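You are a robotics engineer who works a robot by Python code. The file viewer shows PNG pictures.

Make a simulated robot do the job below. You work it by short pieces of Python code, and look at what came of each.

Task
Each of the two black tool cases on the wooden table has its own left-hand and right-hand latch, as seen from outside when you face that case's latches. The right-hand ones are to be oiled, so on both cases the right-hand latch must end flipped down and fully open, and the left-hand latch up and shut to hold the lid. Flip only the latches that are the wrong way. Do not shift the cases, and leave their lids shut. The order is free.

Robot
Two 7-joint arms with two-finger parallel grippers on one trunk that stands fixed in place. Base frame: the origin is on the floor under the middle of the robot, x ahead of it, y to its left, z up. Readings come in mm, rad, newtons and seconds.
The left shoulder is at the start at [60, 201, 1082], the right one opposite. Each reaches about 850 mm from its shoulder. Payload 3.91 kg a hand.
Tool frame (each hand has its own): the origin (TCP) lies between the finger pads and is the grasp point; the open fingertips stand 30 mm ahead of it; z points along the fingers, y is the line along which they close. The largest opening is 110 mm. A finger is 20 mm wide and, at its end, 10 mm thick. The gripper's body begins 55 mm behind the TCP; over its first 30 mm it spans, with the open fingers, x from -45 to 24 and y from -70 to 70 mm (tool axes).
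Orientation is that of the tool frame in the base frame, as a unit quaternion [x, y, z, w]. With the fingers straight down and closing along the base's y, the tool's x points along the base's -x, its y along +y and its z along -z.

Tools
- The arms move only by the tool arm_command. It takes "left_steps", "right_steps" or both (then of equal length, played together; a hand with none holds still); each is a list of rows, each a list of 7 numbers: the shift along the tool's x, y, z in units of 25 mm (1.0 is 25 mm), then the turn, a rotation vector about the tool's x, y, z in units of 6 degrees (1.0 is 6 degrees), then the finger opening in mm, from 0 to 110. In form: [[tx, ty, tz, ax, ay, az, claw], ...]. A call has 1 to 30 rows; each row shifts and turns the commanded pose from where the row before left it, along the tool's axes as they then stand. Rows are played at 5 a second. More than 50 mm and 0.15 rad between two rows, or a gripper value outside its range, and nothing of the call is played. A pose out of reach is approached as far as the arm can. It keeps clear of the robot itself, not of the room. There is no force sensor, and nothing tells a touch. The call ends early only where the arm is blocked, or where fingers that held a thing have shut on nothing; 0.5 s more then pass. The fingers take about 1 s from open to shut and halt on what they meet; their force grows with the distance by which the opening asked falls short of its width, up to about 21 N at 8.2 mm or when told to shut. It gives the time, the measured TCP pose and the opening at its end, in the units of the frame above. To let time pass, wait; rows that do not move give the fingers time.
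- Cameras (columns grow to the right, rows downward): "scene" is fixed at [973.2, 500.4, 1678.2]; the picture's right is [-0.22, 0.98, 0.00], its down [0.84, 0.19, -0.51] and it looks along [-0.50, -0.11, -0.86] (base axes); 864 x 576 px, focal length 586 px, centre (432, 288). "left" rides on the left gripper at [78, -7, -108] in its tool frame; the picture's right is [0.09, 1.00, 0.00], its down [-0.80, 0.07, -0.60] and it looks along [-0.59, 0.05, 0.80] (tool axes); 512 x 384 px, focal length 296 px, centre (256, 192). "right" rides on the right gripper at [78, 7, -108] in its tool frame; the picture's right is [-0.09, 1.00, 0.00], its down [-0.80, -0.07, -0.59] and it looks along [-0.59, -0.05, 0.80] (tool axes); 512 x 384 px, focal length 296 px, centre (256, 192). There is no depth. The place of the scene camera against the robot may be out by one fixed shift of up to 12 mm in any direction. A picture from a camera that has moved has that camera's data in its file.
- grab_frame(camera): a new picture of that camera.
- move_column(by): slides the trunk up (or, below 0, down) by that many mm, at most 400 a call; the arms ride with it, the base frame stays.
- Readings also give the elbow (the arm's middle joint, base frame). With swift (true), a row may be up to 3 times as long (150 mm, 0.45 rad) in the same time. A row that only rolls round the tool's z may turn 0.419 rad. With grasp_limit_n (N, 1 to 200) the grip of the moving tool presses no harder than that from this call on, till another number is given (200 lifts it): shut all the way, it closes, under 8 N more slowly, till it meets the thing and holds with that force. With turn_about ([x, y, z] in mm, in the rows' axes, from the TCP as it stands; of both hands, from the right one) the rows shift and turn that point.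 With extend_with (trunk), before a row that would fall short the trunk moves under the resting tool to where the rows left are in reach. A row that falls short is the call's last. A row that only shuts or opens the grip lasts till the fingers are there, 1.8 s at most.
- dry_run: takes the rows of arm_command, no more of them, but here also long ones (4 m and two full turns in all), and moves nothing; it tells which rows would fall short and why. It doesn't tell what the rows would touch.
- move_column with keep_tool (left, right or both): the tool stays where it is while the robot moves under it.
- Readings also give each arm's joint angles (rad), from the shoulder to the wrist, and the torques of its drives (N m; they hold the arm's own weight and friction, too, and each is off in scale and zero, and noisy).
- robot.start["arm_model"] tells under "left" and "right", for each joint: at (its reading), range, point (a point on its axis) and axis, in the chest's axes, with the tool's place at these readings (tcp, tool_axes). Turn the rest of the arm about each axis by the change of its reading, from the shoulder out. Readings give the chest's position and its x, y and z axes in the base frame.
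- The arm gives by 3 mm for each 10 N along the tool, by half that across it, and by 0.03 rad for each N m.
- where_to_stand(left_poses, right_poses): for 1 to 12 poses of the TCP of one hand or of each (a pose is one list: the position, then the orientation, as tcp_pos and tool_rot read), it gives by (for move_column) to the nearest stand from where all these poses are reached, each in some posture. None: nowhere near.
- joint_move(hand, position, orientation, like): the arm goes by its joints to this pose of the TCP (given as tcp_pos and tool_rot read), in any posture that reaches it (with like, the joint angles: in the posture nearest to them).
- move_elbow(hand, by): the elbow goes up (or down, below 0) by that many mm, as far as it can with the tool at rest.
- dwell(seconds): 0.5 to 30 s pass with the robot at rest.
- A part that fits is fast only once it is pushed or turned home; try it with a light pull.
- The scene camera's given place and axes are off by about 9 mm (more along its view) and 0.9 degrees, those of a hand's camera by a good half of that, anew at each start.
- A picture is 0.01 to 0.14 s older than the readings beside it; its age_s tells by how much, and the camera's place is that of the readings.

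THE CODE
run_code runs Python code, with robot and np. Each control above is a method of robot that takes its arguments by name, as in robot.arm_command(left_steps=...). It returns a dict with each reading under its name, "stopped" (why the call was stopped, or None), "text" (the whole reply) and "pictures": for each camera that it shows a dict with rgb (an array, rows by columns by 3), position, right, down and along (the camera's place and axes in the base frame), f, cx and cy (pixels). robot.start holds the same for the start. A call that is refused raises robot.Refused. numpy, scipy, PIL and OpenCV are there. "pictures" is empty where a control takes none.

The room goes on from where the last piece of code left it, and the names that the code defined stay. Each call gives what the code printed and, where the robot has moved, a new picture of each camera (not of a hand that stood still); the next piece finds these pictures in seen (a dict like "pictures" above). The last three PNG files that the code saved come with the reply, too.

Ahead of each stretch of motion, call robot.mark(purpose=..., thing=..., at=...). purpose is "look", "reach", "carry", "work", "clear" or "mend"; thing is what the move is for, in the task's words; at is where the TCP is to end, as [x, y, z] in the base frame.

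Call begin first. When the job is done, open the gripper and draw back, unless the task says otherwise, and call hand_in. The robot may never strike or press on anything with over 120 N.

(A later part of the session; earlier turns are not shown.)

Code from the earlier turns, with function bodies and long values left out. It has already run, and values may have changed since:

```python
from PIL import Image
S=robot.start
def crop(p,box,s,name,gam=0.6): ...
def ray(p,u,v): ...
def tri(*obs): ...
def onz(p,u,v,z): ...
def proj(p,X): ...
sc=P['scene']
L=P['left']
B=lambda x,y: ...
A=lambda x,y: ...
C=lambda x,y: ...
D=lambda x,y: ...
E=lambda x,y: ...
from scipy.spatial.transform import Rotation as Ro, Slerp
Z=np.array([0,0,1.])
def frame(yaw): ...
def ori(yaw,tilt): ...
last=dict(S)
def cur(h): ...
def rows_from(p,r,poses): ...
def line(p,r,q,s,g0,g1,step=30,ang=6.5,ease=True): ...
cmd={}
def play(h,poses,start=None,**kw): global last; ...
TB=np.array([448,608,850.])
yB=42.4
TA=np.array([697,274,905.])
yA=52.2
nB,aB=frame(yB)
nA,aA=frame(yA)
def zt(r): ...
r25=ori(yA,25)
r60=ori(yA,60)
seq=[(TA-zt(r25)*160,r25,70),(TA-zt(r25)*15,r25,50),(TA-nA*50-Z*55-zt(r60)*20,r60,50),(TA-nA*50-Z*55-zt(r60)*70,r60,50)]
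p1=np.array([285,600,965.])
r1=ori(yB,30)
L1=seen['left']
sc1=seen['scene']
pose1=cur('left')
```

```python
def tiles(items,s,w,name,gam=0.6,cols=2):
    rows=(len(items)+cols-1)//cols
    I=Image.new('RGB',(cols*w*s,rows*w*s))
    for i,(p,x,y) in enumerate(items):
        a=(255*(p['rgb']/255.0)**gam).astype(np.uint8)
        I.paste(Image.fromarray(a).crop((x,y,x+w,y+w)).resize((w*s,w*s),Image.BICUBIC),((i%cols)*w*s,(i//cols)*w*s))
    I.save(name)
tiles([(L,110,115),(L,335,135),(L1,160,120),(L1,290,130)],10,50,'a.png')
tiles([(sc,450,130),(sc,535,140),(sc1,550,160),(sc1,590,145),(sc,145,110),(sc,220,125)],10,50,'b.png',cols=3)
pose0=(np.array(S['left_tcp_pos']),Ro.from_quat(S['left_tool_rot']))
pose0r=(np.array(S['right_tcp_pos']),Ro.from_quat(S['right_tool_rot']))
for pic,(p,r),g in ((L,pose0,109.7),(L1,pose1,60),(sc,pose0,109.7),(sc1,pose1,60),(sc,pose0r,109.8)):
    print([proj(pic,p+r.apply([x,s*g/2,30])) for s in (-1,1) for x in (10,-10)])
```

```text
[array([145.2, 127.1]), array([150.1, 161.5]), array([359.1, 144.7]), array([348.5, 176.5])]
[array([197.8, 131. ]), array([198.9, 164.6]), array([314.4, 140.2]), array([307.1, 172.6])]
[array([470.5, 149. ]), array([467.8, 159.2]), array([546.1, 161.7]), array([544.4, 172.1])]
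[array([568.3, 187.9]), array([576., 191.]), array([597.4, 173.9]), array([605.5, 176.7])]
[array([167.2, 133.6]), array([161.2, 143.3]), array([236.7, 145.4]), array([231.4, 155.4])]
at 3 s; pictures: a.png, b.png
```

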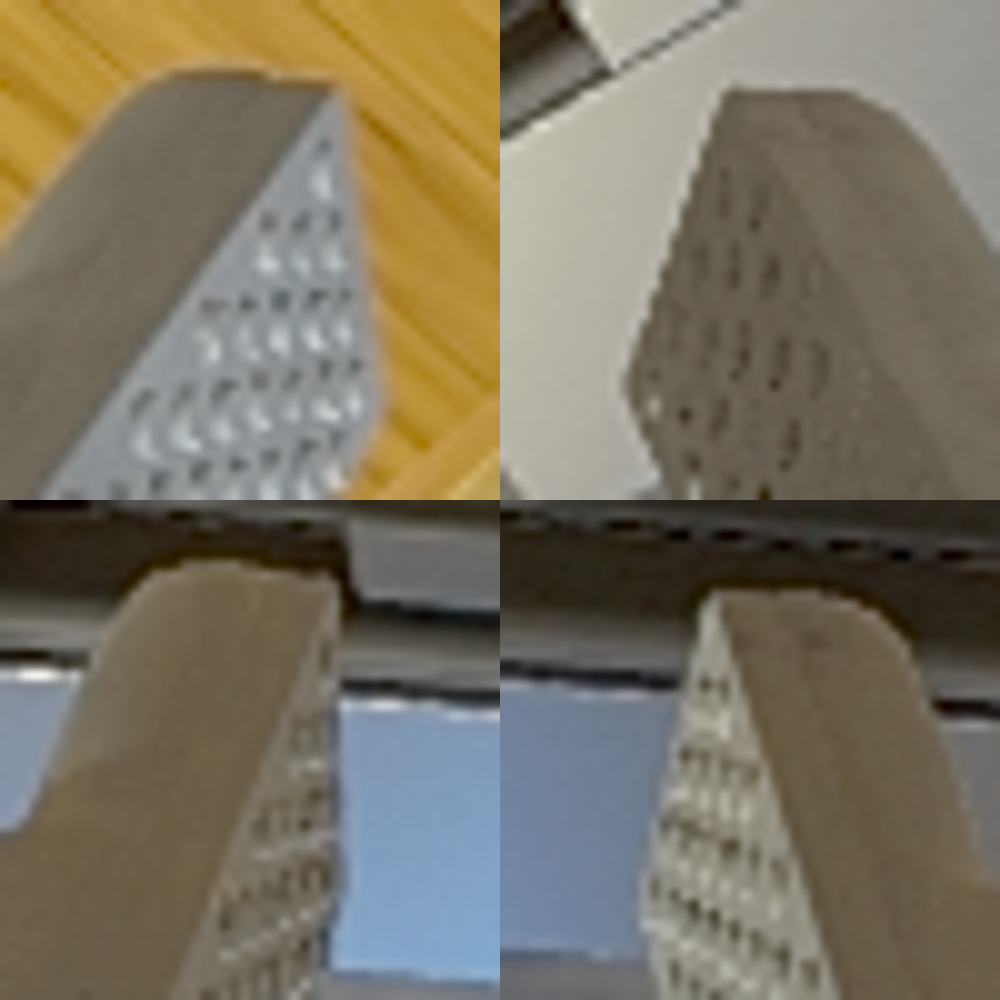

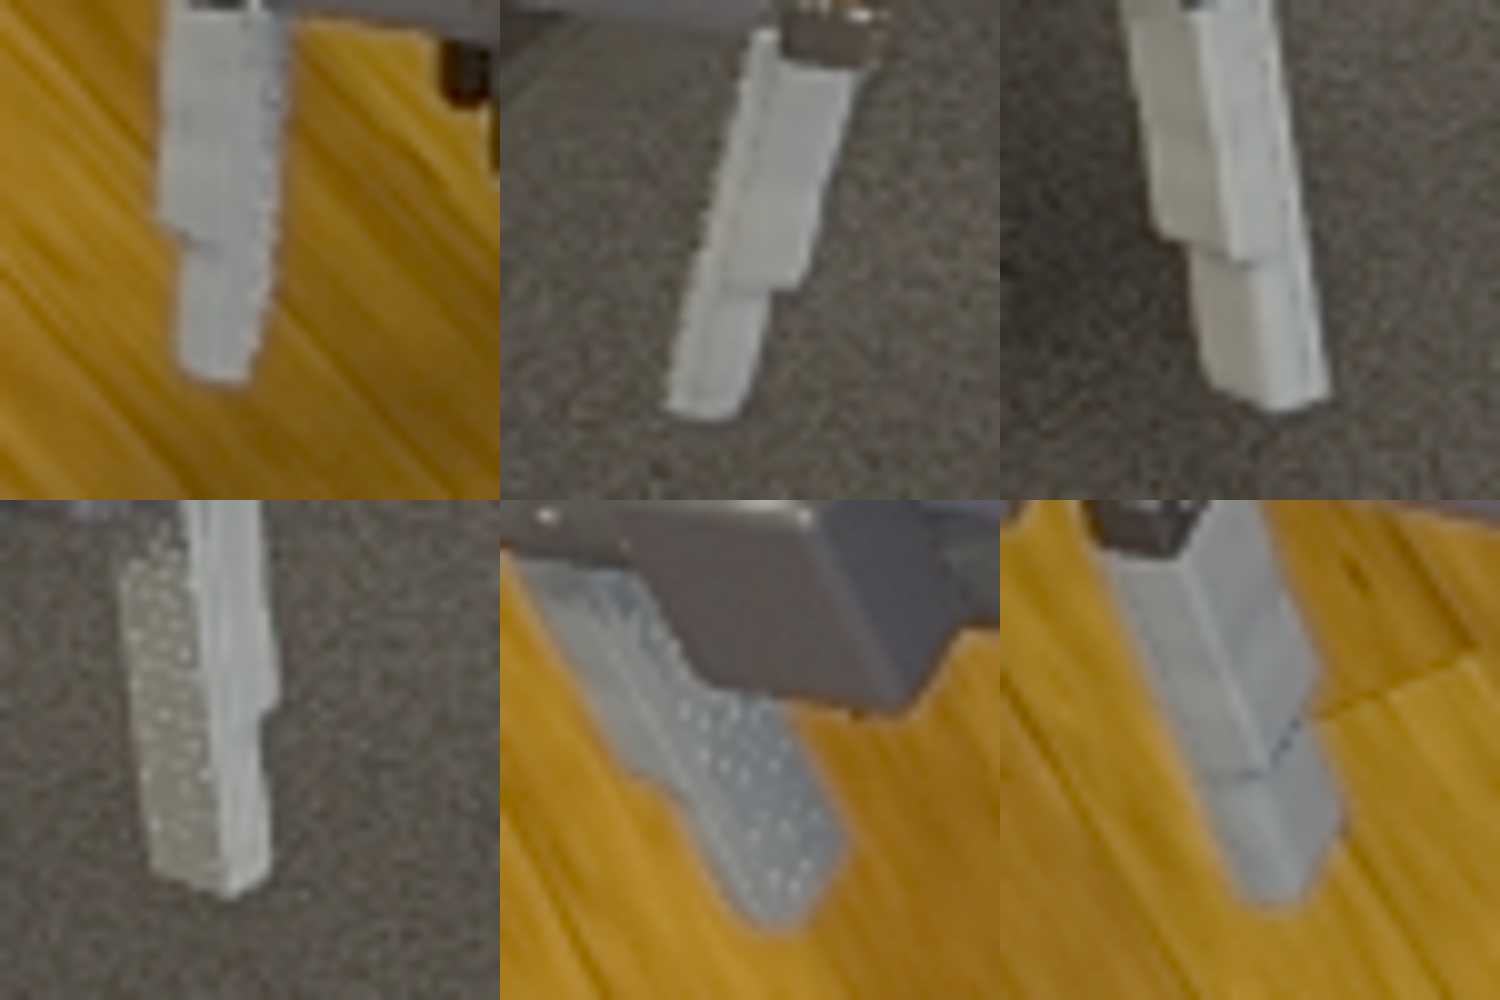

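```python
from scipy.optimize import least_squares
for p in (sc,sc1):p['cam']=0
for p in (L,L1):p['cam']=1
def fix(p,e):
    M=np.c_[p['right'],p['down'],p['along']]
    M2=M@Ro.from_rotvec(np.radians(e[3:6])).as_matrix()
    q=dict(p);q['position']=np.array(p['position'])+M@e[:3];q['right'],q['down'],q['along']=M2.T
    return q
def tip(pose,g,s,x):return pose[0]+pose[1].apply([x,s*g/2,30])
known=[(L,143.8,123.7,tip(pose0,109.7,-1,10)),(L,148.7,157,tip(pose0,109.7,-1,-10)),(L,357.5,143.9,tip(pose0,109.7,1,10)),(L,347.2,173.7,tip(pose0,109.7,1,-10)),
(L1,193.7,128,tip(pose1,60,-1,10)),(L1,194.7,161,tip(pose1,60,-1,-10)),(L1,311,138.8,tip(pose1,60,1,10)),(L1,304,171.5,tip(pose1,60,1,-10)),
(sc,474.8,168.6,tip(pose0,109.7,-1,-10)),(sc,551.4,181.3,tip(pose0,109.7,1,-10)),(sc1,583.2,199.5,tip(pose1,60,-1,-10)),(sc1,605.2,182,tip(pose1,60,1,10)),(sc1,612.6,185,tip(pose1,60,1,-10)),
(sc,179.8,144.5,tip(pose0r,109.8,-1,10)),(sc,174.3,153,tip(pose0r,109.8,-1,-10)),(sc,244,165,tip(pose0r,109.8,1,-10))]
F=lambda x,y:(L1,295+x/13,60+y/13)
G=lambda x,y:(L1,100+x/13,75+y/13)
H=lambda x,y:(L1,60+x/4,20+y/4)
J=lambda x,y:(L,320+x/14,90+y/14)
K=lambda x,y:(L,452+x/14,y/14)
M_=lambda x,y:(sc,610+x/16,220+y/16)
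pts=dict(plate_c=[B(142,563),C(157,633),H(88,436)],plate_c2=[B(275,735),C(243,753),H(191,560)],
 h1=[B(415,357),C(455,378),H(540,408)],h2=[B(610,254),C(710,217),H(831,427)],
 Rtab_r=[B(218,440),J(265,578),G(200,622)],Rtab_l=[B(300,397),J(585,378),G(610,655)],Rhook_r=[B(252,492),J(370,732)],Rhook_l=[B(338,443),J(672,545),G(680,795)],
 Rfoot_r=[J(185,415),G(378,158)],Rfoot_l=[J(480,228),G(770,200)],
 Ltab_r=[M_(258,375),F(312,185)],Ltab_l=[F(727,222)],Lhook_r=[M_(310,312),F(300,435)],Lhook_l=[M_(522,198),F(738,470)],
 Lfoot_r=[K(440,440),F(165,672)],Lfoot_l=[K(825,205),F(497,712)],
 lidL=[E(808,110),H(1268,520)],
 Aplate=[A(888,158),D(384,565)],Alatch=[A(755,152),D(240,587)],Alatch2=[A(797,200),D(302,628)])
def bundle():
    global err,X
    names=[k for k in pts if len(pts[k])>1]
    x0=np.r_[np.zeros(12),np.concatenate([tri(*pts[k])[0] for k in names])]
    def f(x):
        e=x[:12].reshape(2,6);r=[e[0]/[9,9,12,.7,.7,.7],e[1]/[4,4,5,.4,.4,.4]];c={}
        def fx(p):
            if id(p) not in c:c[id(p)]=fix(p,e[p['cam']])
            return c[id(p)]
        for p,u,v,W in known:r.append((proj(fx(p),W)-[u,v])/(1.0 if p['cam'] else 1.0))
        for i,k in enumerate(names):
            for p,u,v in pts[k]:r.append((proj(fx(p),x[12+3*i:15+3*i])-[u,v])/0.7)
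        return np.concatenate(r)
    s=least_squares(f,x0,loss='soft_l1')
    err=s.x[:12].reshape(2,6);X={k:s.x[12+3*i:15+3*i] for i,k in enumerate(names)}
    print(np.round(err,2).tolist(),np.sqrt(np.mean(s.fun**2)))
    print('known',[proj(cf(p),W)-[u,v] for p,u,v,W in known])
def cf(p):return fix(p,err[p['cam']])
def show(n,a,pre=None):
    for k,W in X.items():
        if pre is None or k.startswith(pre):print(k,W,'nAz',np.array([W@n,W@a,W[2]]),[round(float(np.linalg.norm(proj(cf(p),W)-[u,v])),1) for p,u,v in pts[k]])
bundle();show(nB,aB)
```

```text
[[5.63, -3.18, -6.93, 0.57, -1.11, -0.1], [1.78, -0.35, 0.85, -0.57, -0.09, -0.44]] 0.5855290220332705
known [array([-2. , -0.2]), array([-1.8,  1.2]), array([-0.3, -1.1]), array([-0.7,  1.1]), array([ 1.1, -0.2]), array([1.2, 0.7]), array([ 1.3, -0.8]), array([ 0.8, -1. ]), array([ 0.4, -0.2]), array([-0.1, -0.2]), array([ 0.3, -0.1]), array([-0.1,  0.3]), array([0.5, 0.2]), array([ 0.3, -0.6]), array([-0.2,  0.4]), array([-1.5,  0.1])]
plate_c [488.8 569.1 864.7] nAz [744.8  90.6 864.7] [0.7, 0.7, 0.9]
plate_c2 [532.1 610.  865. ] nAz [804.3  91.7 865. ] [0.2, 0.7, 0.4]
h1 [403.1 636.5 858. ] nAz [726.8 198.2 858. ] [0.3, 0.1, 0.1]
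h2 [356.4 686.5 857.2] nAz [726.  266.6 857.2] [0.2, 0.5, 0.6]
Rtab_r [448.6 584.  867.7] nAz [725.  128.8 867.7] [0.7, 0.1, 0.2]
Rtab_l [429.2 604.7 867.6] nAz [724.7 157.2 867.6] [0.4, 0.6, 0.6]
Rhook_r [462.  596.5 867.2] nAz [743.4 129.  867.2] [0.4, 0.3]
Rhook_l [442.2 616.7 867.6] nAz [742.4 157.2 867.6] [0.1, 0.2, 0.2]
Rfoot_r [454.1 588.6 820.1] nAz [732.2 128.4 820.1] [0.2, 0.1]
Rfoot_l [433.3 610.  821.5] nAz [731.3 158.3 821.5] [0.1, 0.1]
Ltab_r [301.7 690.1 824.2] nAz [688.2 306.2 824.2] [0.5, 0.2]
Lhook_r [305.  692.3 842. ] nAz [692.  305.6 842. ] [0.2, 0.1]
Lhook_l [284.5 713.7 842.1] nAz [691.4 335.2 842.1] [0.1, 0.0]
Lfoot_r [336.6 723.6 826.5] nAz [736.4 307.4 826.5] [0.3, 0.4]
Lfoot_l [318.8 743.1 827.3] nAz [736.5 333.8 827.3] [0.4, 0.6]
lidL [291.6 778.2 863.1] nAz [740.  378.  863.1] [0.1, 0.1]
Aplate [553.1 397.5 915.2] nAz [676.5 -79.4 915.2] [1.0, 0.7]
Alatch [560.6 363.6 918.7] nAz [ 659.1 -109.5  918.7] [0.0, 0.0]
Alatch2 [572.1 377.6 919.6] nAz [ 677.1 -107.   919.6] [0.2, 0.1]
at 3 s; pictures: none, as the robot has not moved
```

```python
def W(yaw,n_,a_,z_):
    n,a=frame(yaw);return n*n_+a*a_+Z*z_
def rot2(v,deg):
    c,s=np.cos(np.radians(deg)),np.sin(np.radians(deg));return np.array([v[0]*c-v[1]*s,v[0]*s+v[1]*c])
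def lpose(yaw,h,th,tilt,Q=(-4,42),depth=7,xo=5,back=0):
    q=rot2(Q,th);r=ori(yaw,tilt)
    return W(yaw,h[0]+q[0],h[1],h[2]+q[1])+r.apply([xo,0,depth-30-back]),r
hBL=np.array([733.5,320.5,824.])
p2,r2=lpose(yB,hBL,79,60,back=40)
print(p2)
path=line(*cur('left'),p2,r2,60,50,step=25)
chk=[path[-1],(*lpose(yB,hBL,79,60),50),(*lpose(yB,hBL,40,40),50),(*lpose(yB,hBL,0,15),50)]
d=robot.dry_run(left_steps=rows_from(*cur('left'),chk))['text'];print(d)
if d.startswith('every'):res=play('left',path)
```

```text
[252.4 664.5 855.3]
every row is in reach
stopped None t 5.0 pos [252.8 665.1 855. ] err [ 0.4  0.6 -0.3] angerr [ 0.   0.1 -0.4] open 50.0
 q [2.258, 1.192, 1.258, 1.936, -0.005, -0.405, -1.421] tau [1.24, -13.98, 5.6, 1.23, -0.2, -0.19, -0.08]
at 5 s; pictures: scene, left
```

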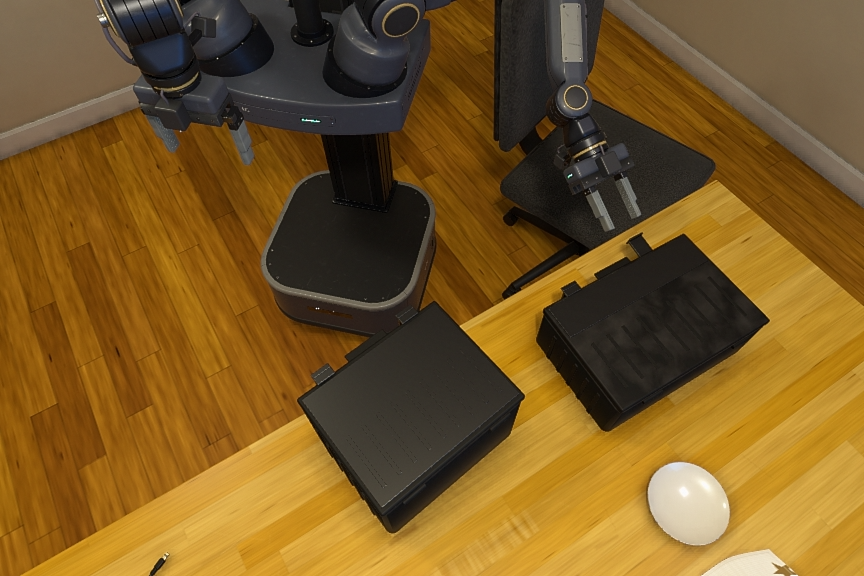

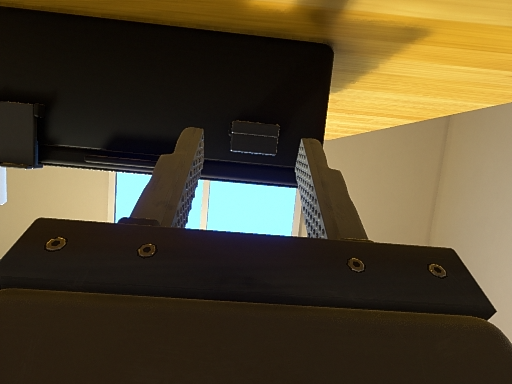

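```python
L2=seen['left'];sc2=seen['scene'];pose2=cur('left');L2['cam']=1;sc2['cam']=0
print(last['left_elbow'],last['chest position'])
crop(L2,(190,105,320,195),10,'a.png',0.5)
crop(L2,(0,90,110,185),10,'b.png',0.5)
crop(sc2,(590,195,660,265),14,'c.png',0.6)
for k in X:print(k,proj(cf(L2),X[k]))
```

```text
[-138.9, 473.3, 1117.3] [1.4, 1.7, 1083.5]
plate_c [-47.2 159.7]
plate_c2 [ 12.9 159.1]
h1 [ 81.8 164. ]
h2 [175.3 171. ]
Rtab_r [-18.3 169. ]
Rtab_l [ 22.1 172.3]
Rhook_r [  2.5 167.3]
Rhook_l [ 38.9 171. ]
Rfoot_r [-11.6 103.2]
Rfoot_l [ 29.9 109. ]
Ltab_r [229.2 126.3]
Lhook_r [226.4 155.3]
Lhook_l [272.8 159.5]
Lfoot_r [233.5 135.3]
Lfoot_l [267.2 139.5]
lidL [316.6 189. ]
Aplate [-494.6  227.3]
Alatch [-652.9  238.3]
Alatch2 [-547.6  231.1]
at 5 s; pictures: a.png, b.png, c.png
```

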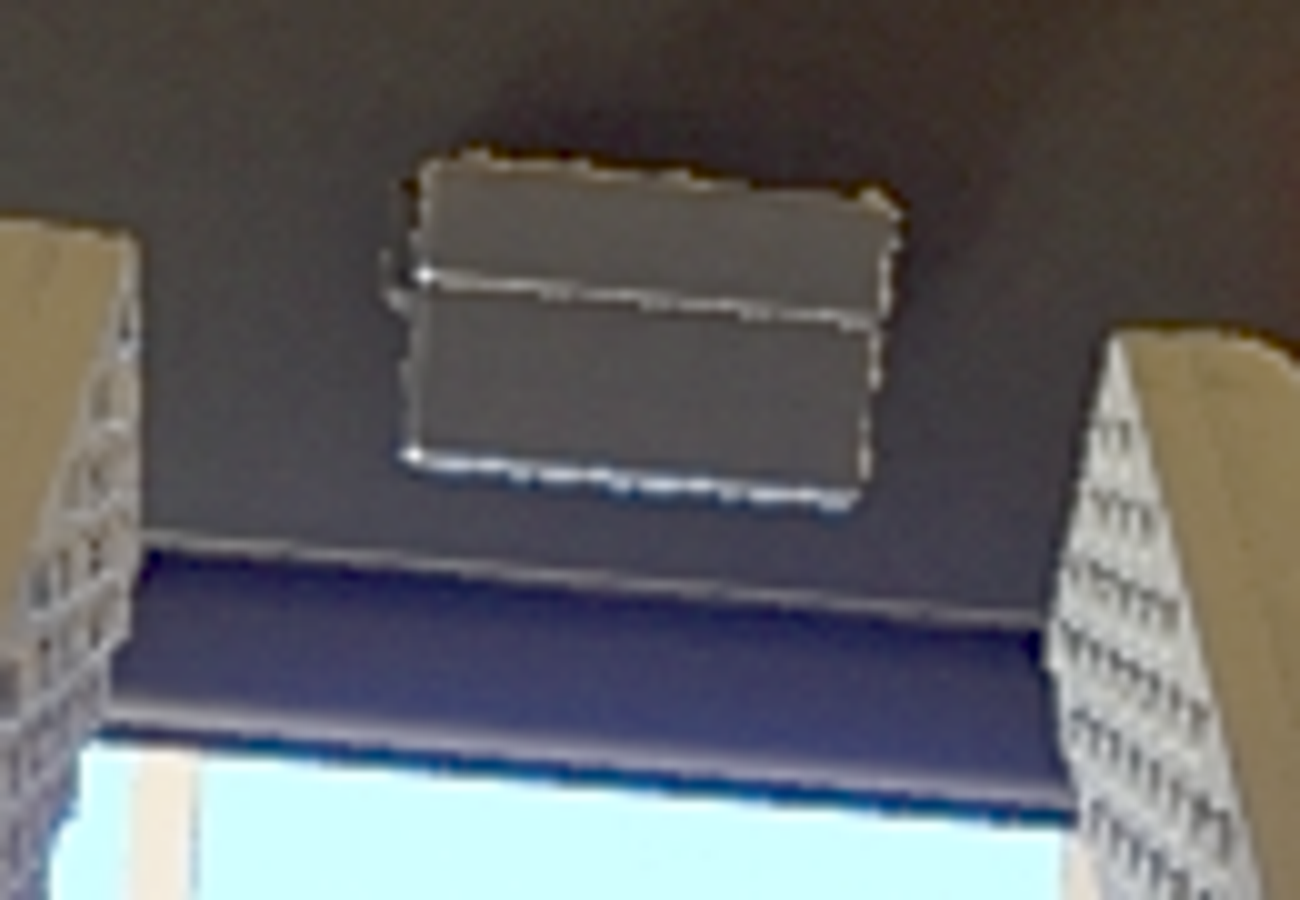

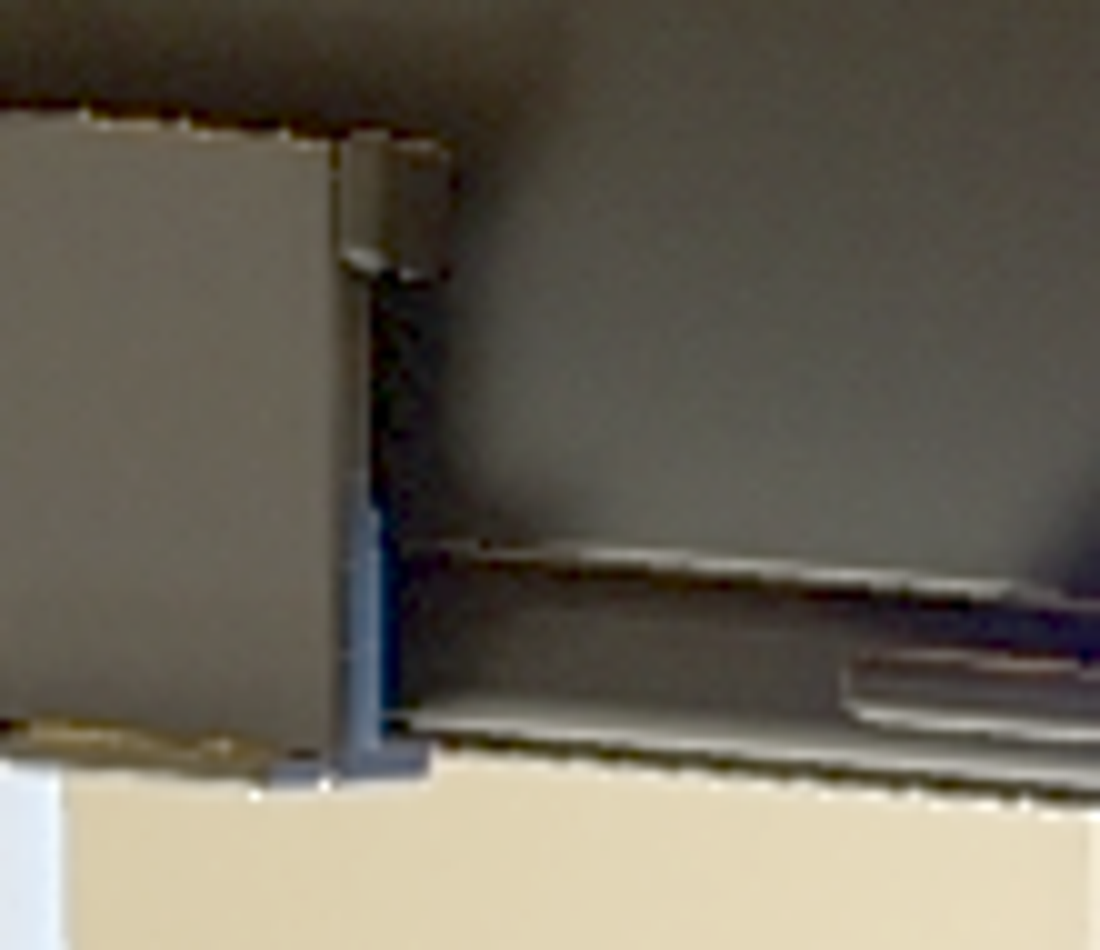

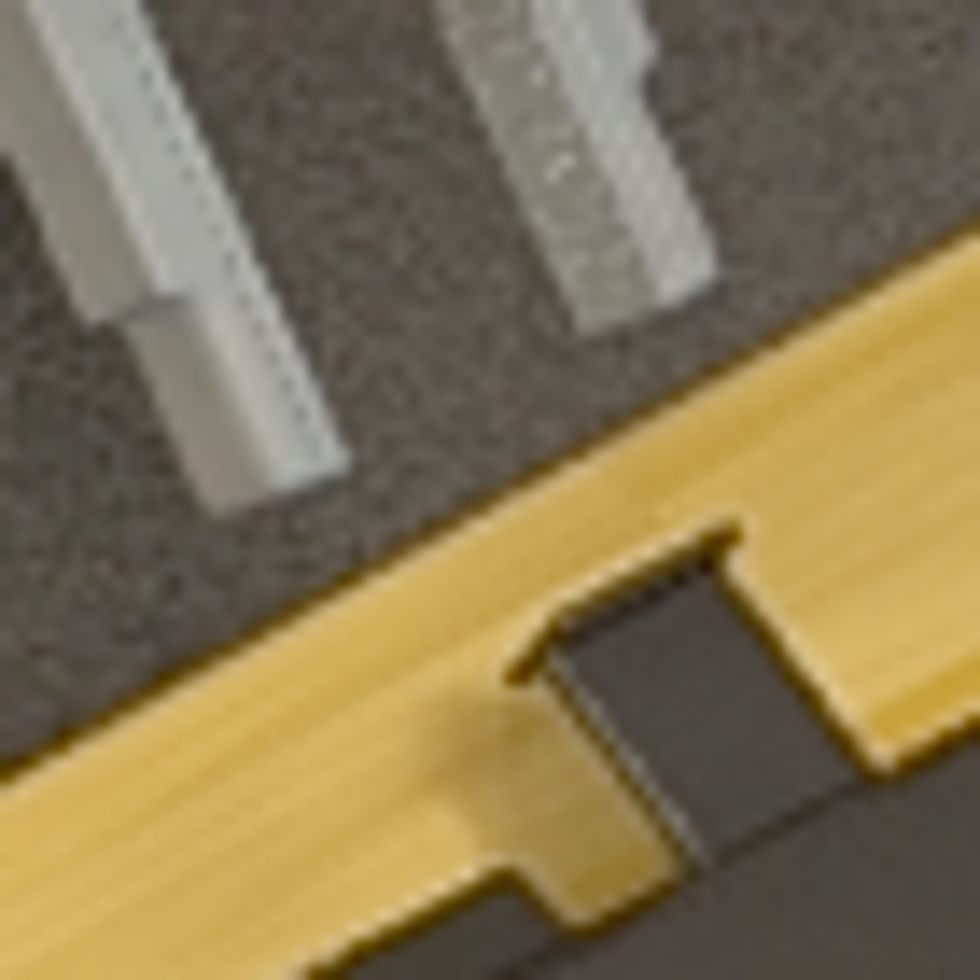

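```python
N=lambda x,y:(L2,190+x/10,105+y/10)
O=lambda x,y:(L2,x/10,90+y/10)
Q_=lambda x,y:(sc2,590+x/14,195+y/14)
known+=[(*N(135,235),tip(pose2,50,-1,10)),(*N(1113,333),tip(pose2,50,1,10)),(*N(1045,655),tip(pose2,50,1,-10)),(*Q_(350,467),tip(pose2,50,-1,-10)),(*Q_(580,340),tip(pose2,50,1,10)),(*Q_(660,310),tip(pose2,50,1,-10))]
pts['Ltab_r'].append(N(427,158));pts['Ltab_l'].append(N(897,200));pts['Lhook_r'].append(N(405,455));pts['Lhook_l'].append(N(862,498))
pts['Rfoot_l'].append(O(333,143));pts['Rtab_l'].append(O(257,792));pts['Rhook_l'].append(O(428,775));pts['h1'].append(O(848,712))
pts['Rknuckle_l']=[O(385,200),G(805,235)]
def bundle():
    global err,X,perr
    names=[k for k in pts if len(pts[k])>1]
    hp={}
    for k in names:
        for p,u,v in pts[k]:
            if p['cam']==1:hp[id(p)]=p
    ids=list(hp);m=12+6*len(ids)
    x0=np.r_[np.zeros(m),np.concatenate([tri(*pts[k])[0] for k in names])]
    def f(x):
        e=x[:12].reshape(2,6);pe=dict(zip(ids,x[12:m].reshape(-1,6)))
        r=[e[0]/[9,9,12,.7,.7,.7],e[1]/[4,4,5,.4,.4,.4]]+[v/[.8,.8,.8,.15,.15,.15] for v in pe.values()];c={}
        def fx(p):
            if id(p) not in c:c[id(p)]=fix(p,e[p['cam']]+pe.get(id(p),0))
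            return c[id(p)]
        for p,u,v,W_ in known:r.append((proj(fix(p,e[1]) if p['cam'] else fx(p),W_)-[u,v]))
        for i,k in enumerate(names):
            for p,u,v in pts[k]:r.append((proj(fx(p),x[m+3*i:m+3+3*i])-[u,v])/0.5)
        return np.concatenate(r)
    s=least_squares(f,x0,loss='soft_l1',max_nfev=40)
    err=s.x[:12].reshape(2,6);perr=dict(zip(ids,s.x[12:m].reshape(-1,6)));X={k:s.x[m+3*i:m+3+3*i] for i,k in enumerate(names)}
    print(np.round(err,2).tolist(),np.sqrt(np.mean(s.fun**2)),[np.round(v,2).tolist() for v in perr.values()])
    print('known',[np.round(proj(fix(p,err[p['cam']]),W_)-[u,v],1).tolist() for p,u,v,W_ in known])
def cf(p):return fix(p,err[p['cam']]+perr.get(id(p),0))
bundle();show(nB,aB)
```

```text
[[-0.28, -6.26, -9.66, 0.33, -0.78, -0.01], [2.01, 1.29, 0.16, -0.16, -0.13, -0.32]] 0.6865194598249117 [[-0.4, 0.18, -0.42, -0.05, -0.0, -0.02], [0.78, -0.23, 1.06, 0.06, 0.11, 0.02], [-0.0, 0.57, -0.23, -0.07, -0.06, -0.0]]
known [[-1.6, -0.7], [-1.5, 0.7], [-1.1, -2.1], [-1.3, 0.2], [1.1, -0.8], [1.3, 0.1], [0.7, -1.7], [0.4, -1.8], [0.8, -0.2], [0.0, -0.2], [-0.2, -0.5], [-0.8, -0.2], [-0.1, -0.3], [0.4, -0.6], [0.0, 0.4], [-1.1, 0.2], [0.9, 3.6], [-0.2, 2.0], [0.2, 2.0], [0.9, 0.0], [0.1, 0.1], [0.8, 0.1]]
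plate_c [489.2 569.8 862.6] nAz [745.4  90.9 862.6] [0.7, 0.4, 0.6]
plate_c2 [532.5 611.  862.7] nAz [805.2  92.1 862.7] [0.0, 0.9, 0.4]
h1 [402.9 637.6 856.4] nAz [727.5 199.2 856.4] [0.3, 0.1, 0.3, 0.2]
h2 [356.1 688.4 855.3] nAz [727.1 268.2 855.3] [0.2, 0.6, 0.6]
Rtab_r [448.7 584.9 865.8] nAz [725.7 129.3 865.8] [0.7, 0.3, 0.0]
Rtab_l [429.3 605.8 865.8] nAz [725.5 157.9 865.8] [0.3, 0.4, 0.5, 0.1]
Rhook_r [462.3 597.2 865.4] nAz [744.1 129.2 865.4] [0.3, 0.2]
Rhook_l [442.6 618.2 865.3] nAz [743.7 158.  865.3] [0.4, 0.2, 0.2, 0.3]
Rfoot_r [454.2 589.4 817.5] nAz [732.9 129.  817.5] [0.4, 0.2]
Rfoot_l [433.8 611.1 818.2] nAz [732.4 158.8 818.2] [0.2, 0.4, 0.3]
Ltab_r [301.4 692.4 821.5] nAz [689.4 308.  821.5] [0.6, 0.1, 0.3]
Ltab_l [281.8 714.  821.3] nAz [689.5 337.3 821.3] [0.2, 0.2]
Lhook_r [304.5 694.7 839.7] nAz [693.4 307.7 839.7] [0.3, 0.1, 0.1]
Lhook_l [284.  716.2 839.9] nAz [692.7 337.3 839.9] [0.1, 0.2, 0.2]
Lfoot_r [335.9 725.8 824.3] nAz [737.4 309.5 824.3] [0.1, 0.2]
Lfoot_l [318.  745.6 825.1] nAz [737.6 336.2 825.1] [0.2, 0.3]
lidL [291.1 781.1 861. ] nAz [741.6 380.5 861. ] [0.1, 0.1]
Aplate [553.3 396.6 914.1] nAz [676.1 -80.2 914.1] [0.9, 0.5]
Alatch [560.8 362.5 917.6] nAz [ 658.6 -110.5  917.6] [0.1, 0.1]
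Alatch2 [572.4 376.5 918.6] nAz [ 676.6 -108.   918.6] [0.1, 0.0]
Rknuckle_l [431.5 613.7 821.8] nAz [732.5 162.2 821.8] [0.1, 0.2]
at 5 s; pictures: none, as the robot has not moved
```

```python
def camtool(p,pose):
    M=np.c_[p['right'],p['down'],p['along']]
    return pose[1].inv().apply(np.array(p['position'])-pose[0]),np.round((pose[1].inv()*Ro.from_matrix(M)).as_euler('zyx',degrees=True),2).tolist()
g=robot.grab_frame(camera='left');print(g['text'])
for p,pose in ((L,pose0),(L1,pose1),(L2,pose2),(g['pictures']['left'],pose2)):print(p['position'],camtool(p,pose))
print(res['pictures'].keys())
if 'left' in res['pictures']:print(camtool(res['pictures']['left'],pose2))
```

```text
taken
[ 305.4  472.5 1190.8] (array([  77. ,   -5.5, -108.8]), [83.57, -36.34, -3.94])
[ 200.4  511.4 1023. ] (array([  77.2,   -6.5, -109.1]), [83.76, -36.48, -3.81])
[158.1 570.2 841.2] (array([  79.2,   -5.7, -108.9]), [83.85, -36.42, -3.55])
[158.1 570.2 841.2] (array([  79.2,   -5.7, -108.9]), [83.85, -36.42, -3.55])
dict_keys([])
at 5 s; pictures: none, as the robot has not moved
```

```python
Rm=Ro.from_euler('zyx',[83.73,-36.41,-3.77],degrees=True);pm=np.array([78,-6.6,-108.4])
def pose_of(p):
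    r=Ro.from_matrix(np.c_[p['right'],p['down'],p['along']])*Rm.inv()
    return np.array(p['position'])-r.apply(pm),r
pmap={id(L):pose0,id(L1):pose1,id(L2):pose2}
k2=[]
for p,u,v,W_ in known:
    if p['cam']==1:
        a=pmap[id(p)];b=pose_of(p);W_=b[0]+b[1].apply(a[1].inv().apply(W_-a[0]))
    k2.append((p,u,v,W_))
known=k2
bundle();show(nB,aB)
d=X['Lfoot_l']+X['Lfoot_r']-X['Rfoot_l']-X['Rfoot_r']
a_=onz(cf(L1),*H(88,436)[1:],X['plate_c'][2]);b_=onz(cf(L1),*H(1243,538)[1:],X['plate_c'][2]);print(a_,b_,np.degrees(np.arctan2(-(b_-a_)[0],(b_-a_)[1])))
a_=onz(cf(sc),*B(115,565)[1:],860);b_=onz(cf(sc),*B(950,113)[1:],860);print(a_,b_,np.degrees(np.arctan2(-(b_-a_)[0],(b_-a_)[1])))
```

```text
[[1.16, -6.92, -9.99, 0.28, -0.84, -0.07], [2.48, 2.05, 0.26, -0.13, -0.05, -0.48]] 0.5181248511720904 [[-0.59, 0.23, -0.67, -0.06, -0.04, -0.0], [0.54, -0.3, 0.8, 0.08, 0.07, 0.03], [-0.25, 0.22, -0.27, -0.03, -0.11, 0.01]]
known [[0.2, -0.1], [0.1, 1.1], [0.3, -1.3], [-0.0, 0.9], [0.1, 0.0], [0.2, 1.0], [-0.3, -0.4], [-0.6, -0.5], [0.5, -0.2], [-0.3, -0.1], [-0.3, -0.4], [-0.9, -0.1], [-0.3, -0.2], [0.3, -0.8], [-0.0, 0.3], [-1.2, 0.0], [0.3, 0.4], [-0.1, -0.7], [0.0, -0.3], [0.8, 0.1], [0.0, 0.1], [0.7, 0.2]]
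plate_c [489.3 570.2 863.3] nAz [745.8  91.2 863.3] [0.7, 0.4, 0.6]
plate_c2 [532.6 611.5 863.3] nAz [805.6  92.5 863.3] [0.0, 0.9, 0.5]
h1 [402.9 637.9 856.8] nAz [727.7 199.4 856.8] [0.3, 0.1, 0.4, 0.2]
h2 [356.  688.7 855.5] nAz [727.3 268.5 855.5] [0.2, 0.6, 0.6]
Rtab_r [448.9 585.3 866.4] nAz [726.1 129.5 866.4] [0.6, 0.4, 0.0]
Rtab_l [429.3 606.2 866.4] nAz [725.8 158.2 866.4] [0.3, 0.4, 0.5, 0.1]
Rhook_r [462.4 597.6 866. ] nAz [744.4 129.5 866. ] [0.3, 0.2]
Rhook_l [442.6 618.5 865.8] nAz [744.  158.3 865.8] [0.4, 0.3, 0.1, 0.3]
Rfoot_r [454.3 589.7 818.1] nAz [733.1 129.2 818.1] [0.3, 0.2]
Rfoot_l [433.8 611.4 818.7] nAz [732.6 158.9 818.7] [0.3, 0.4, 0.3]
Ltab_r [301.3 692.6 821.7] nAz [689.5 308.3 821.7] [0.6, 0.1, 0.2]
Ltab_l [281.5 714.1 821.4] nAz [689.5 337.5 821.4] [0.2, 0.2]
Lhook_r [304.4 695.  839.9] nAz [693.4 308.  839.9] [0.3, 0.1, 0.1]
Lhook_l [283.8 716.4 840. ] nAz [692.7 337.6 840. ] [0.1, 0.2, 0.1]
Lfoot_r [335.7 726.  824.5] nAz [737.5 309.8 824.5] [0.1, 0.2]
Lfoot_l [317.8 745.9 825.3] nAz [737.6 336.5 825.3] [0.2, 0.3]
lidL [290.7 781.3 861.1] nAz [741.5 380.9 861.1] [0.1, 0.1]
Aplate [553.7 397.4 915. ] nAz [676.9 -79.9 915. ] [1.0, 0.6]
Alatch [561.3 363.2 918.5] nAz [ 659.4 -110.2  918.5] [0.1, 0.1]
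Alatch2 [572.8 377.3 919.5] nAz [ 677.4 -107.7  919.5] [0.1, 0.1]
Rknuckle_l [431.6 614.  822.3] nAz [732.7 162.4 822.3] [0.1, 0.2]
[489.6 569.8 863.3] [297.8 782.3 863.3] 42.06521677599545
[489.6 564.5 860. ] [287.8 780.2 860. ] 43.09686917589346
at 5 s; pictures: none, as the robot has not moved
```

```python
hBL=np.array([735,322.7,822.]);kw=dict(Q=(-4,42.5),depth=8,xo=4.5)
p3,r3=lpose(yB,hBL,79,58,**kw)
robot.mark(purpose='reach',thing='left-hand latch of the left tool case',at=p3.tolist())
path=line(*cur('left'),p3,r3,50,42,step=11)+[(p3,r3,0)]
res=play('left',path,grasp_limit_n=8)
```

```text
stopped None t 7.3 pos [276.1 690.3 834. ] err [-2.2 -0.8 -0. ] angerr [-0.2 -0.1  0.2] open 30.1
 q [2.122, 1.182, 1.185, 1.799, 0.04, -0.382, -1.415] tau [1.11, -14.43, 5.35, 1.36, -0.3, -0.11, -0.21]
at 7 s; pictures: scene, left
```

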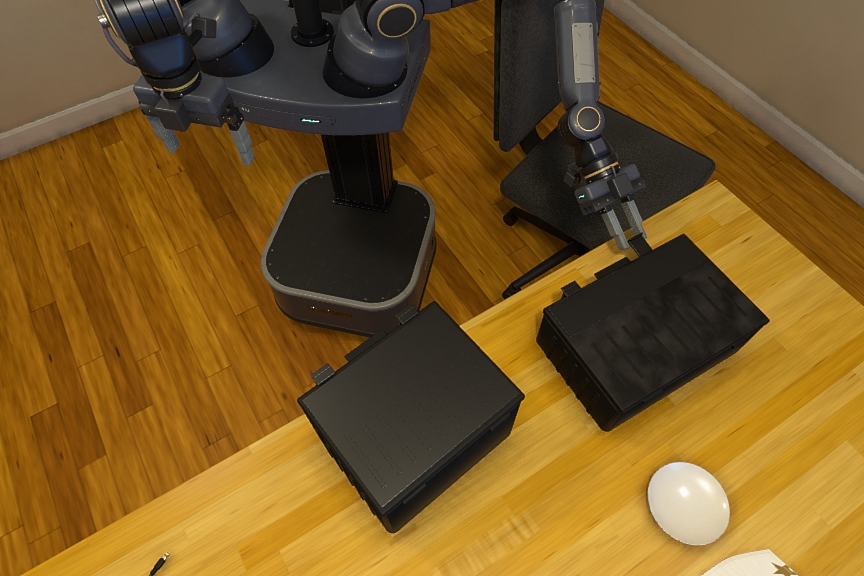

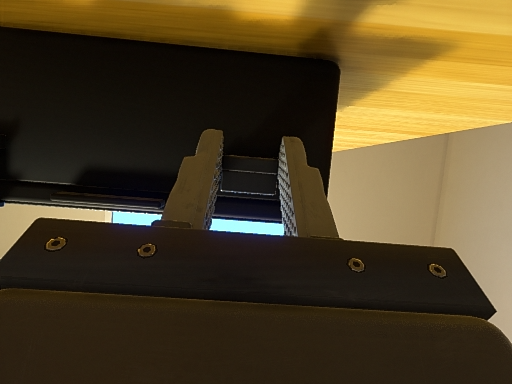

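```python
L3=seen['left'];sc3=seen['scene'];pose3=cur('left');L3['cam']=1;sc3['cam']=0
print(pose_of(L3)[0],pose3[0],p3)
from PIL import ImageDraw
def latch_pts(yaw,h,th,w=29.5,Ln=44.4):
    out=[]
    for s in (-1,1):
        for q in ((-9,Ln),(9,Ln),(-2,-3.5)):
            v=rot2(q,th);out.append(W(yaw,h[0]+v[0],h[1]+s*w/2,h[2]+v[1]))
    return out
def over(p,box,s,name,Ws,gam=0.5):
    crop(p,box,s,name,gam);I=Image.open(name);d=ImageDraw.Draw(I)
    for w in Ws:
        u,v=(proj(cf(p),w)-box[:2])*s;d.ellipse((u-4,v-4,u+4,v+4),outline='red',width=2)
    I.save(name)
over(L3,(190,115,320,230),8,'a.png',latch_pts(yB,hBL,79))
over(sc3,(595,205,665,275),12,'b.png',latch_pts(yB,hBL,79))
ths=np.r_[np.linspace(79,5,13)[1:],1,-2]
arc=[(*lpose(yB,hBL,t,12+(58-12)*max(t,0)/79,**kw),0) for t in ths]
print(robot.dry_run(left_steps=rows_from(p3,r3,arc))['text'])
```

```text
[276.9 690.7 834.5] [276.1 690.3 834. ] [278.3 691.1 834. ]
every row is in reach
at 7 s; pictures: scene, a.png, b.png
```

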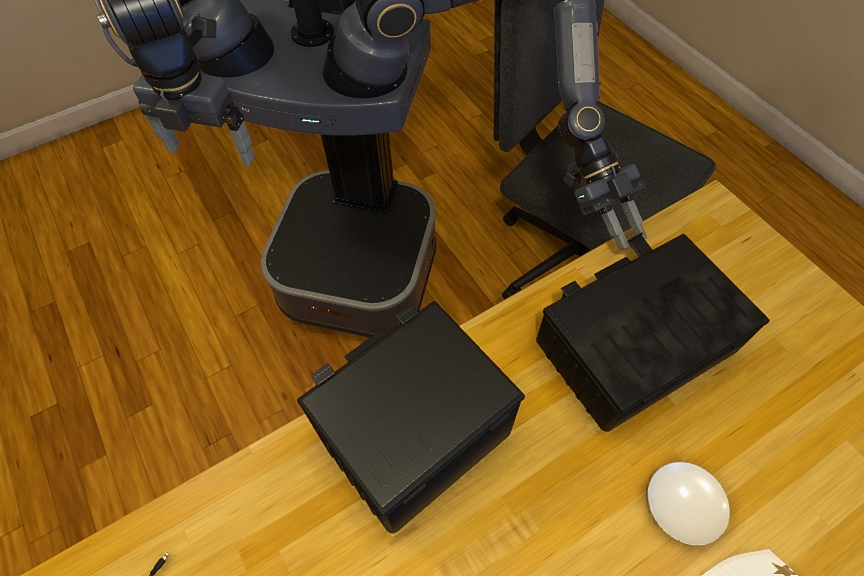

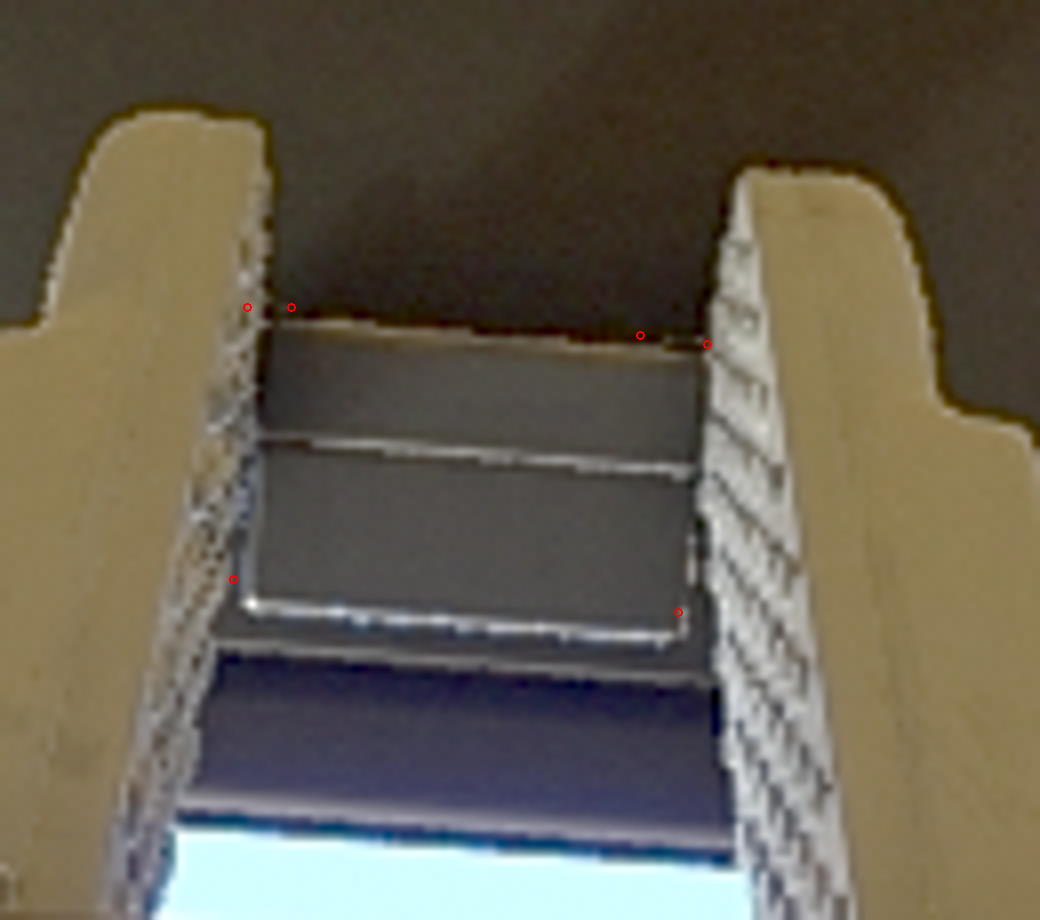

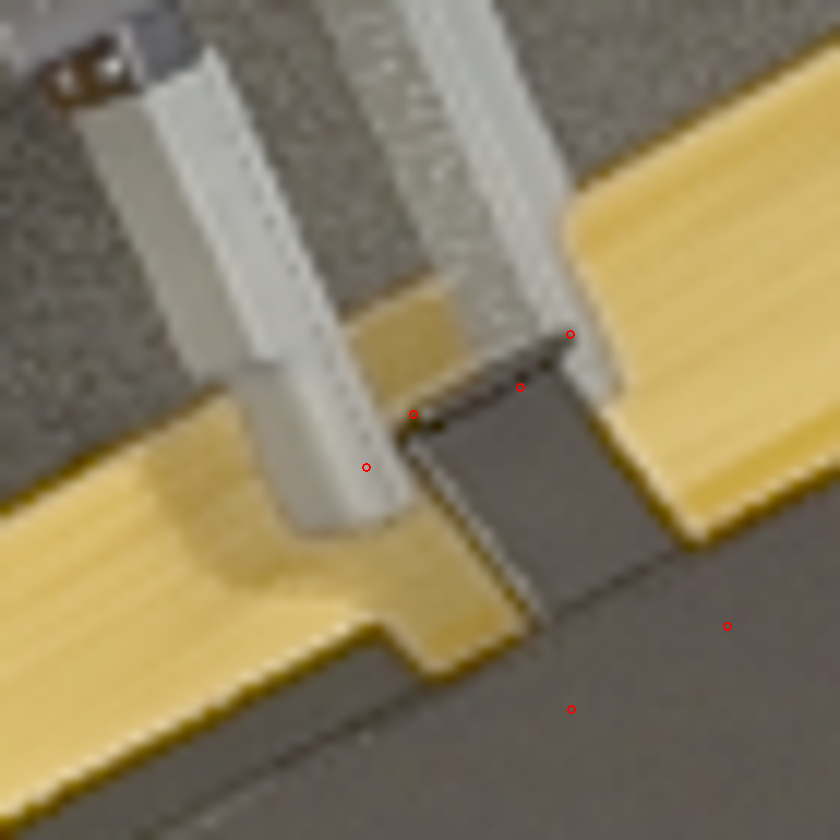

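```python
def avgpose(h,pic):
    a=cur(h);b=pose_of(pic);return (a[0]+b[0])/2,Slerp([0,1],Ro.concatenate([a[1],b[1]]))(0.5)
ps,rs=avgpose('left',L3);off=r3.inv().apply(ps-p3);print(off)
arc2=[(p+r.apply(off),r,g) for p,r,g in arc]
robot.mark(purpose='work',thing='left-hand latch of the left tool case',at=arc2[-1][0].tolist())
res=play('left',arc2,start=(ps,r3))
```

```text
[ 0.7  0.7 -1.6]
stopped None t 10.5 pos [317.4 725.3 887.4] err [ 1.9 -0.7  0.8] angerr [-0.1  0.1  0.5] open 30.1
 q [0.84, 0.73, -0.513, 1.166, 0.387, 0.815, -0.641] tau [-2.67, -18.45, -1.0, -4.51, 0.55, -0.89, -0.12]
at 10 s; pictures: scene, left
```

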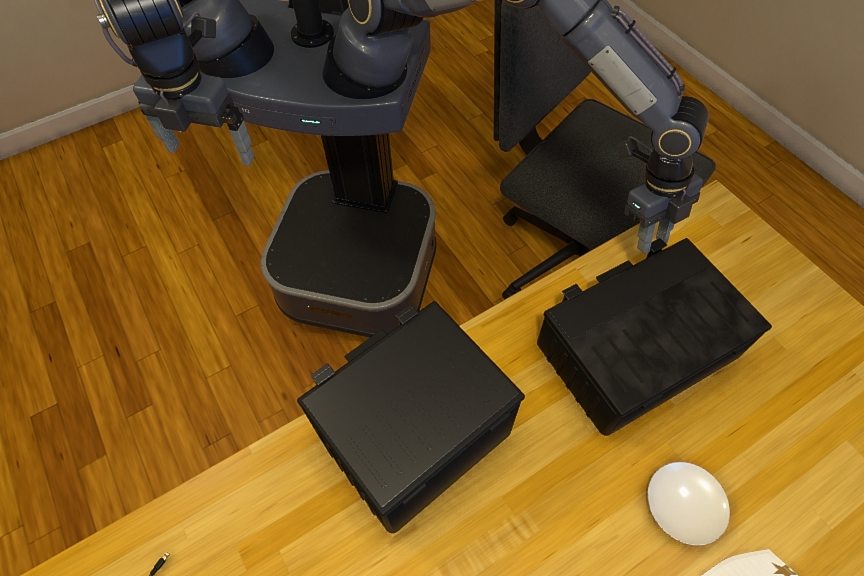

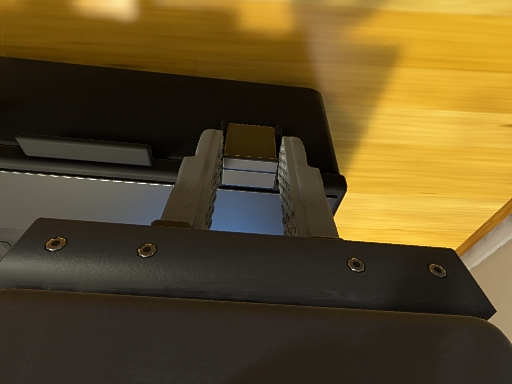

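```python
L4=seen['left'];sc4=seen['scene'];pose4=cur('left');L4['cam']=1;sc4['cam']=0
print(pose_of(L4)[0],pose4[0],arc2[-1][0])
over(L4,(190,100,360,230),7,'a.png',latch_pts(yB,hBL,0)+[X['lidL']])
over(sc4,(625,215,705,275),14,'b.png',latch_pts(yB,hBL,0)+[X['lidL']])
tiles([(sc,530,275),(sc,660,220),(sc,735,295),(sc,580,395),(sc4,530,275),(sc4,660,220),(sc4,735,295),(sc4,580,395)],6,56,'c.png',cols=4)
```

```text
[317.  725.9 886.3] [317.4 725.3 887.4] [315.5 726.  886.6]
at 10 s; pictures: a.png, b.png, c.png
```

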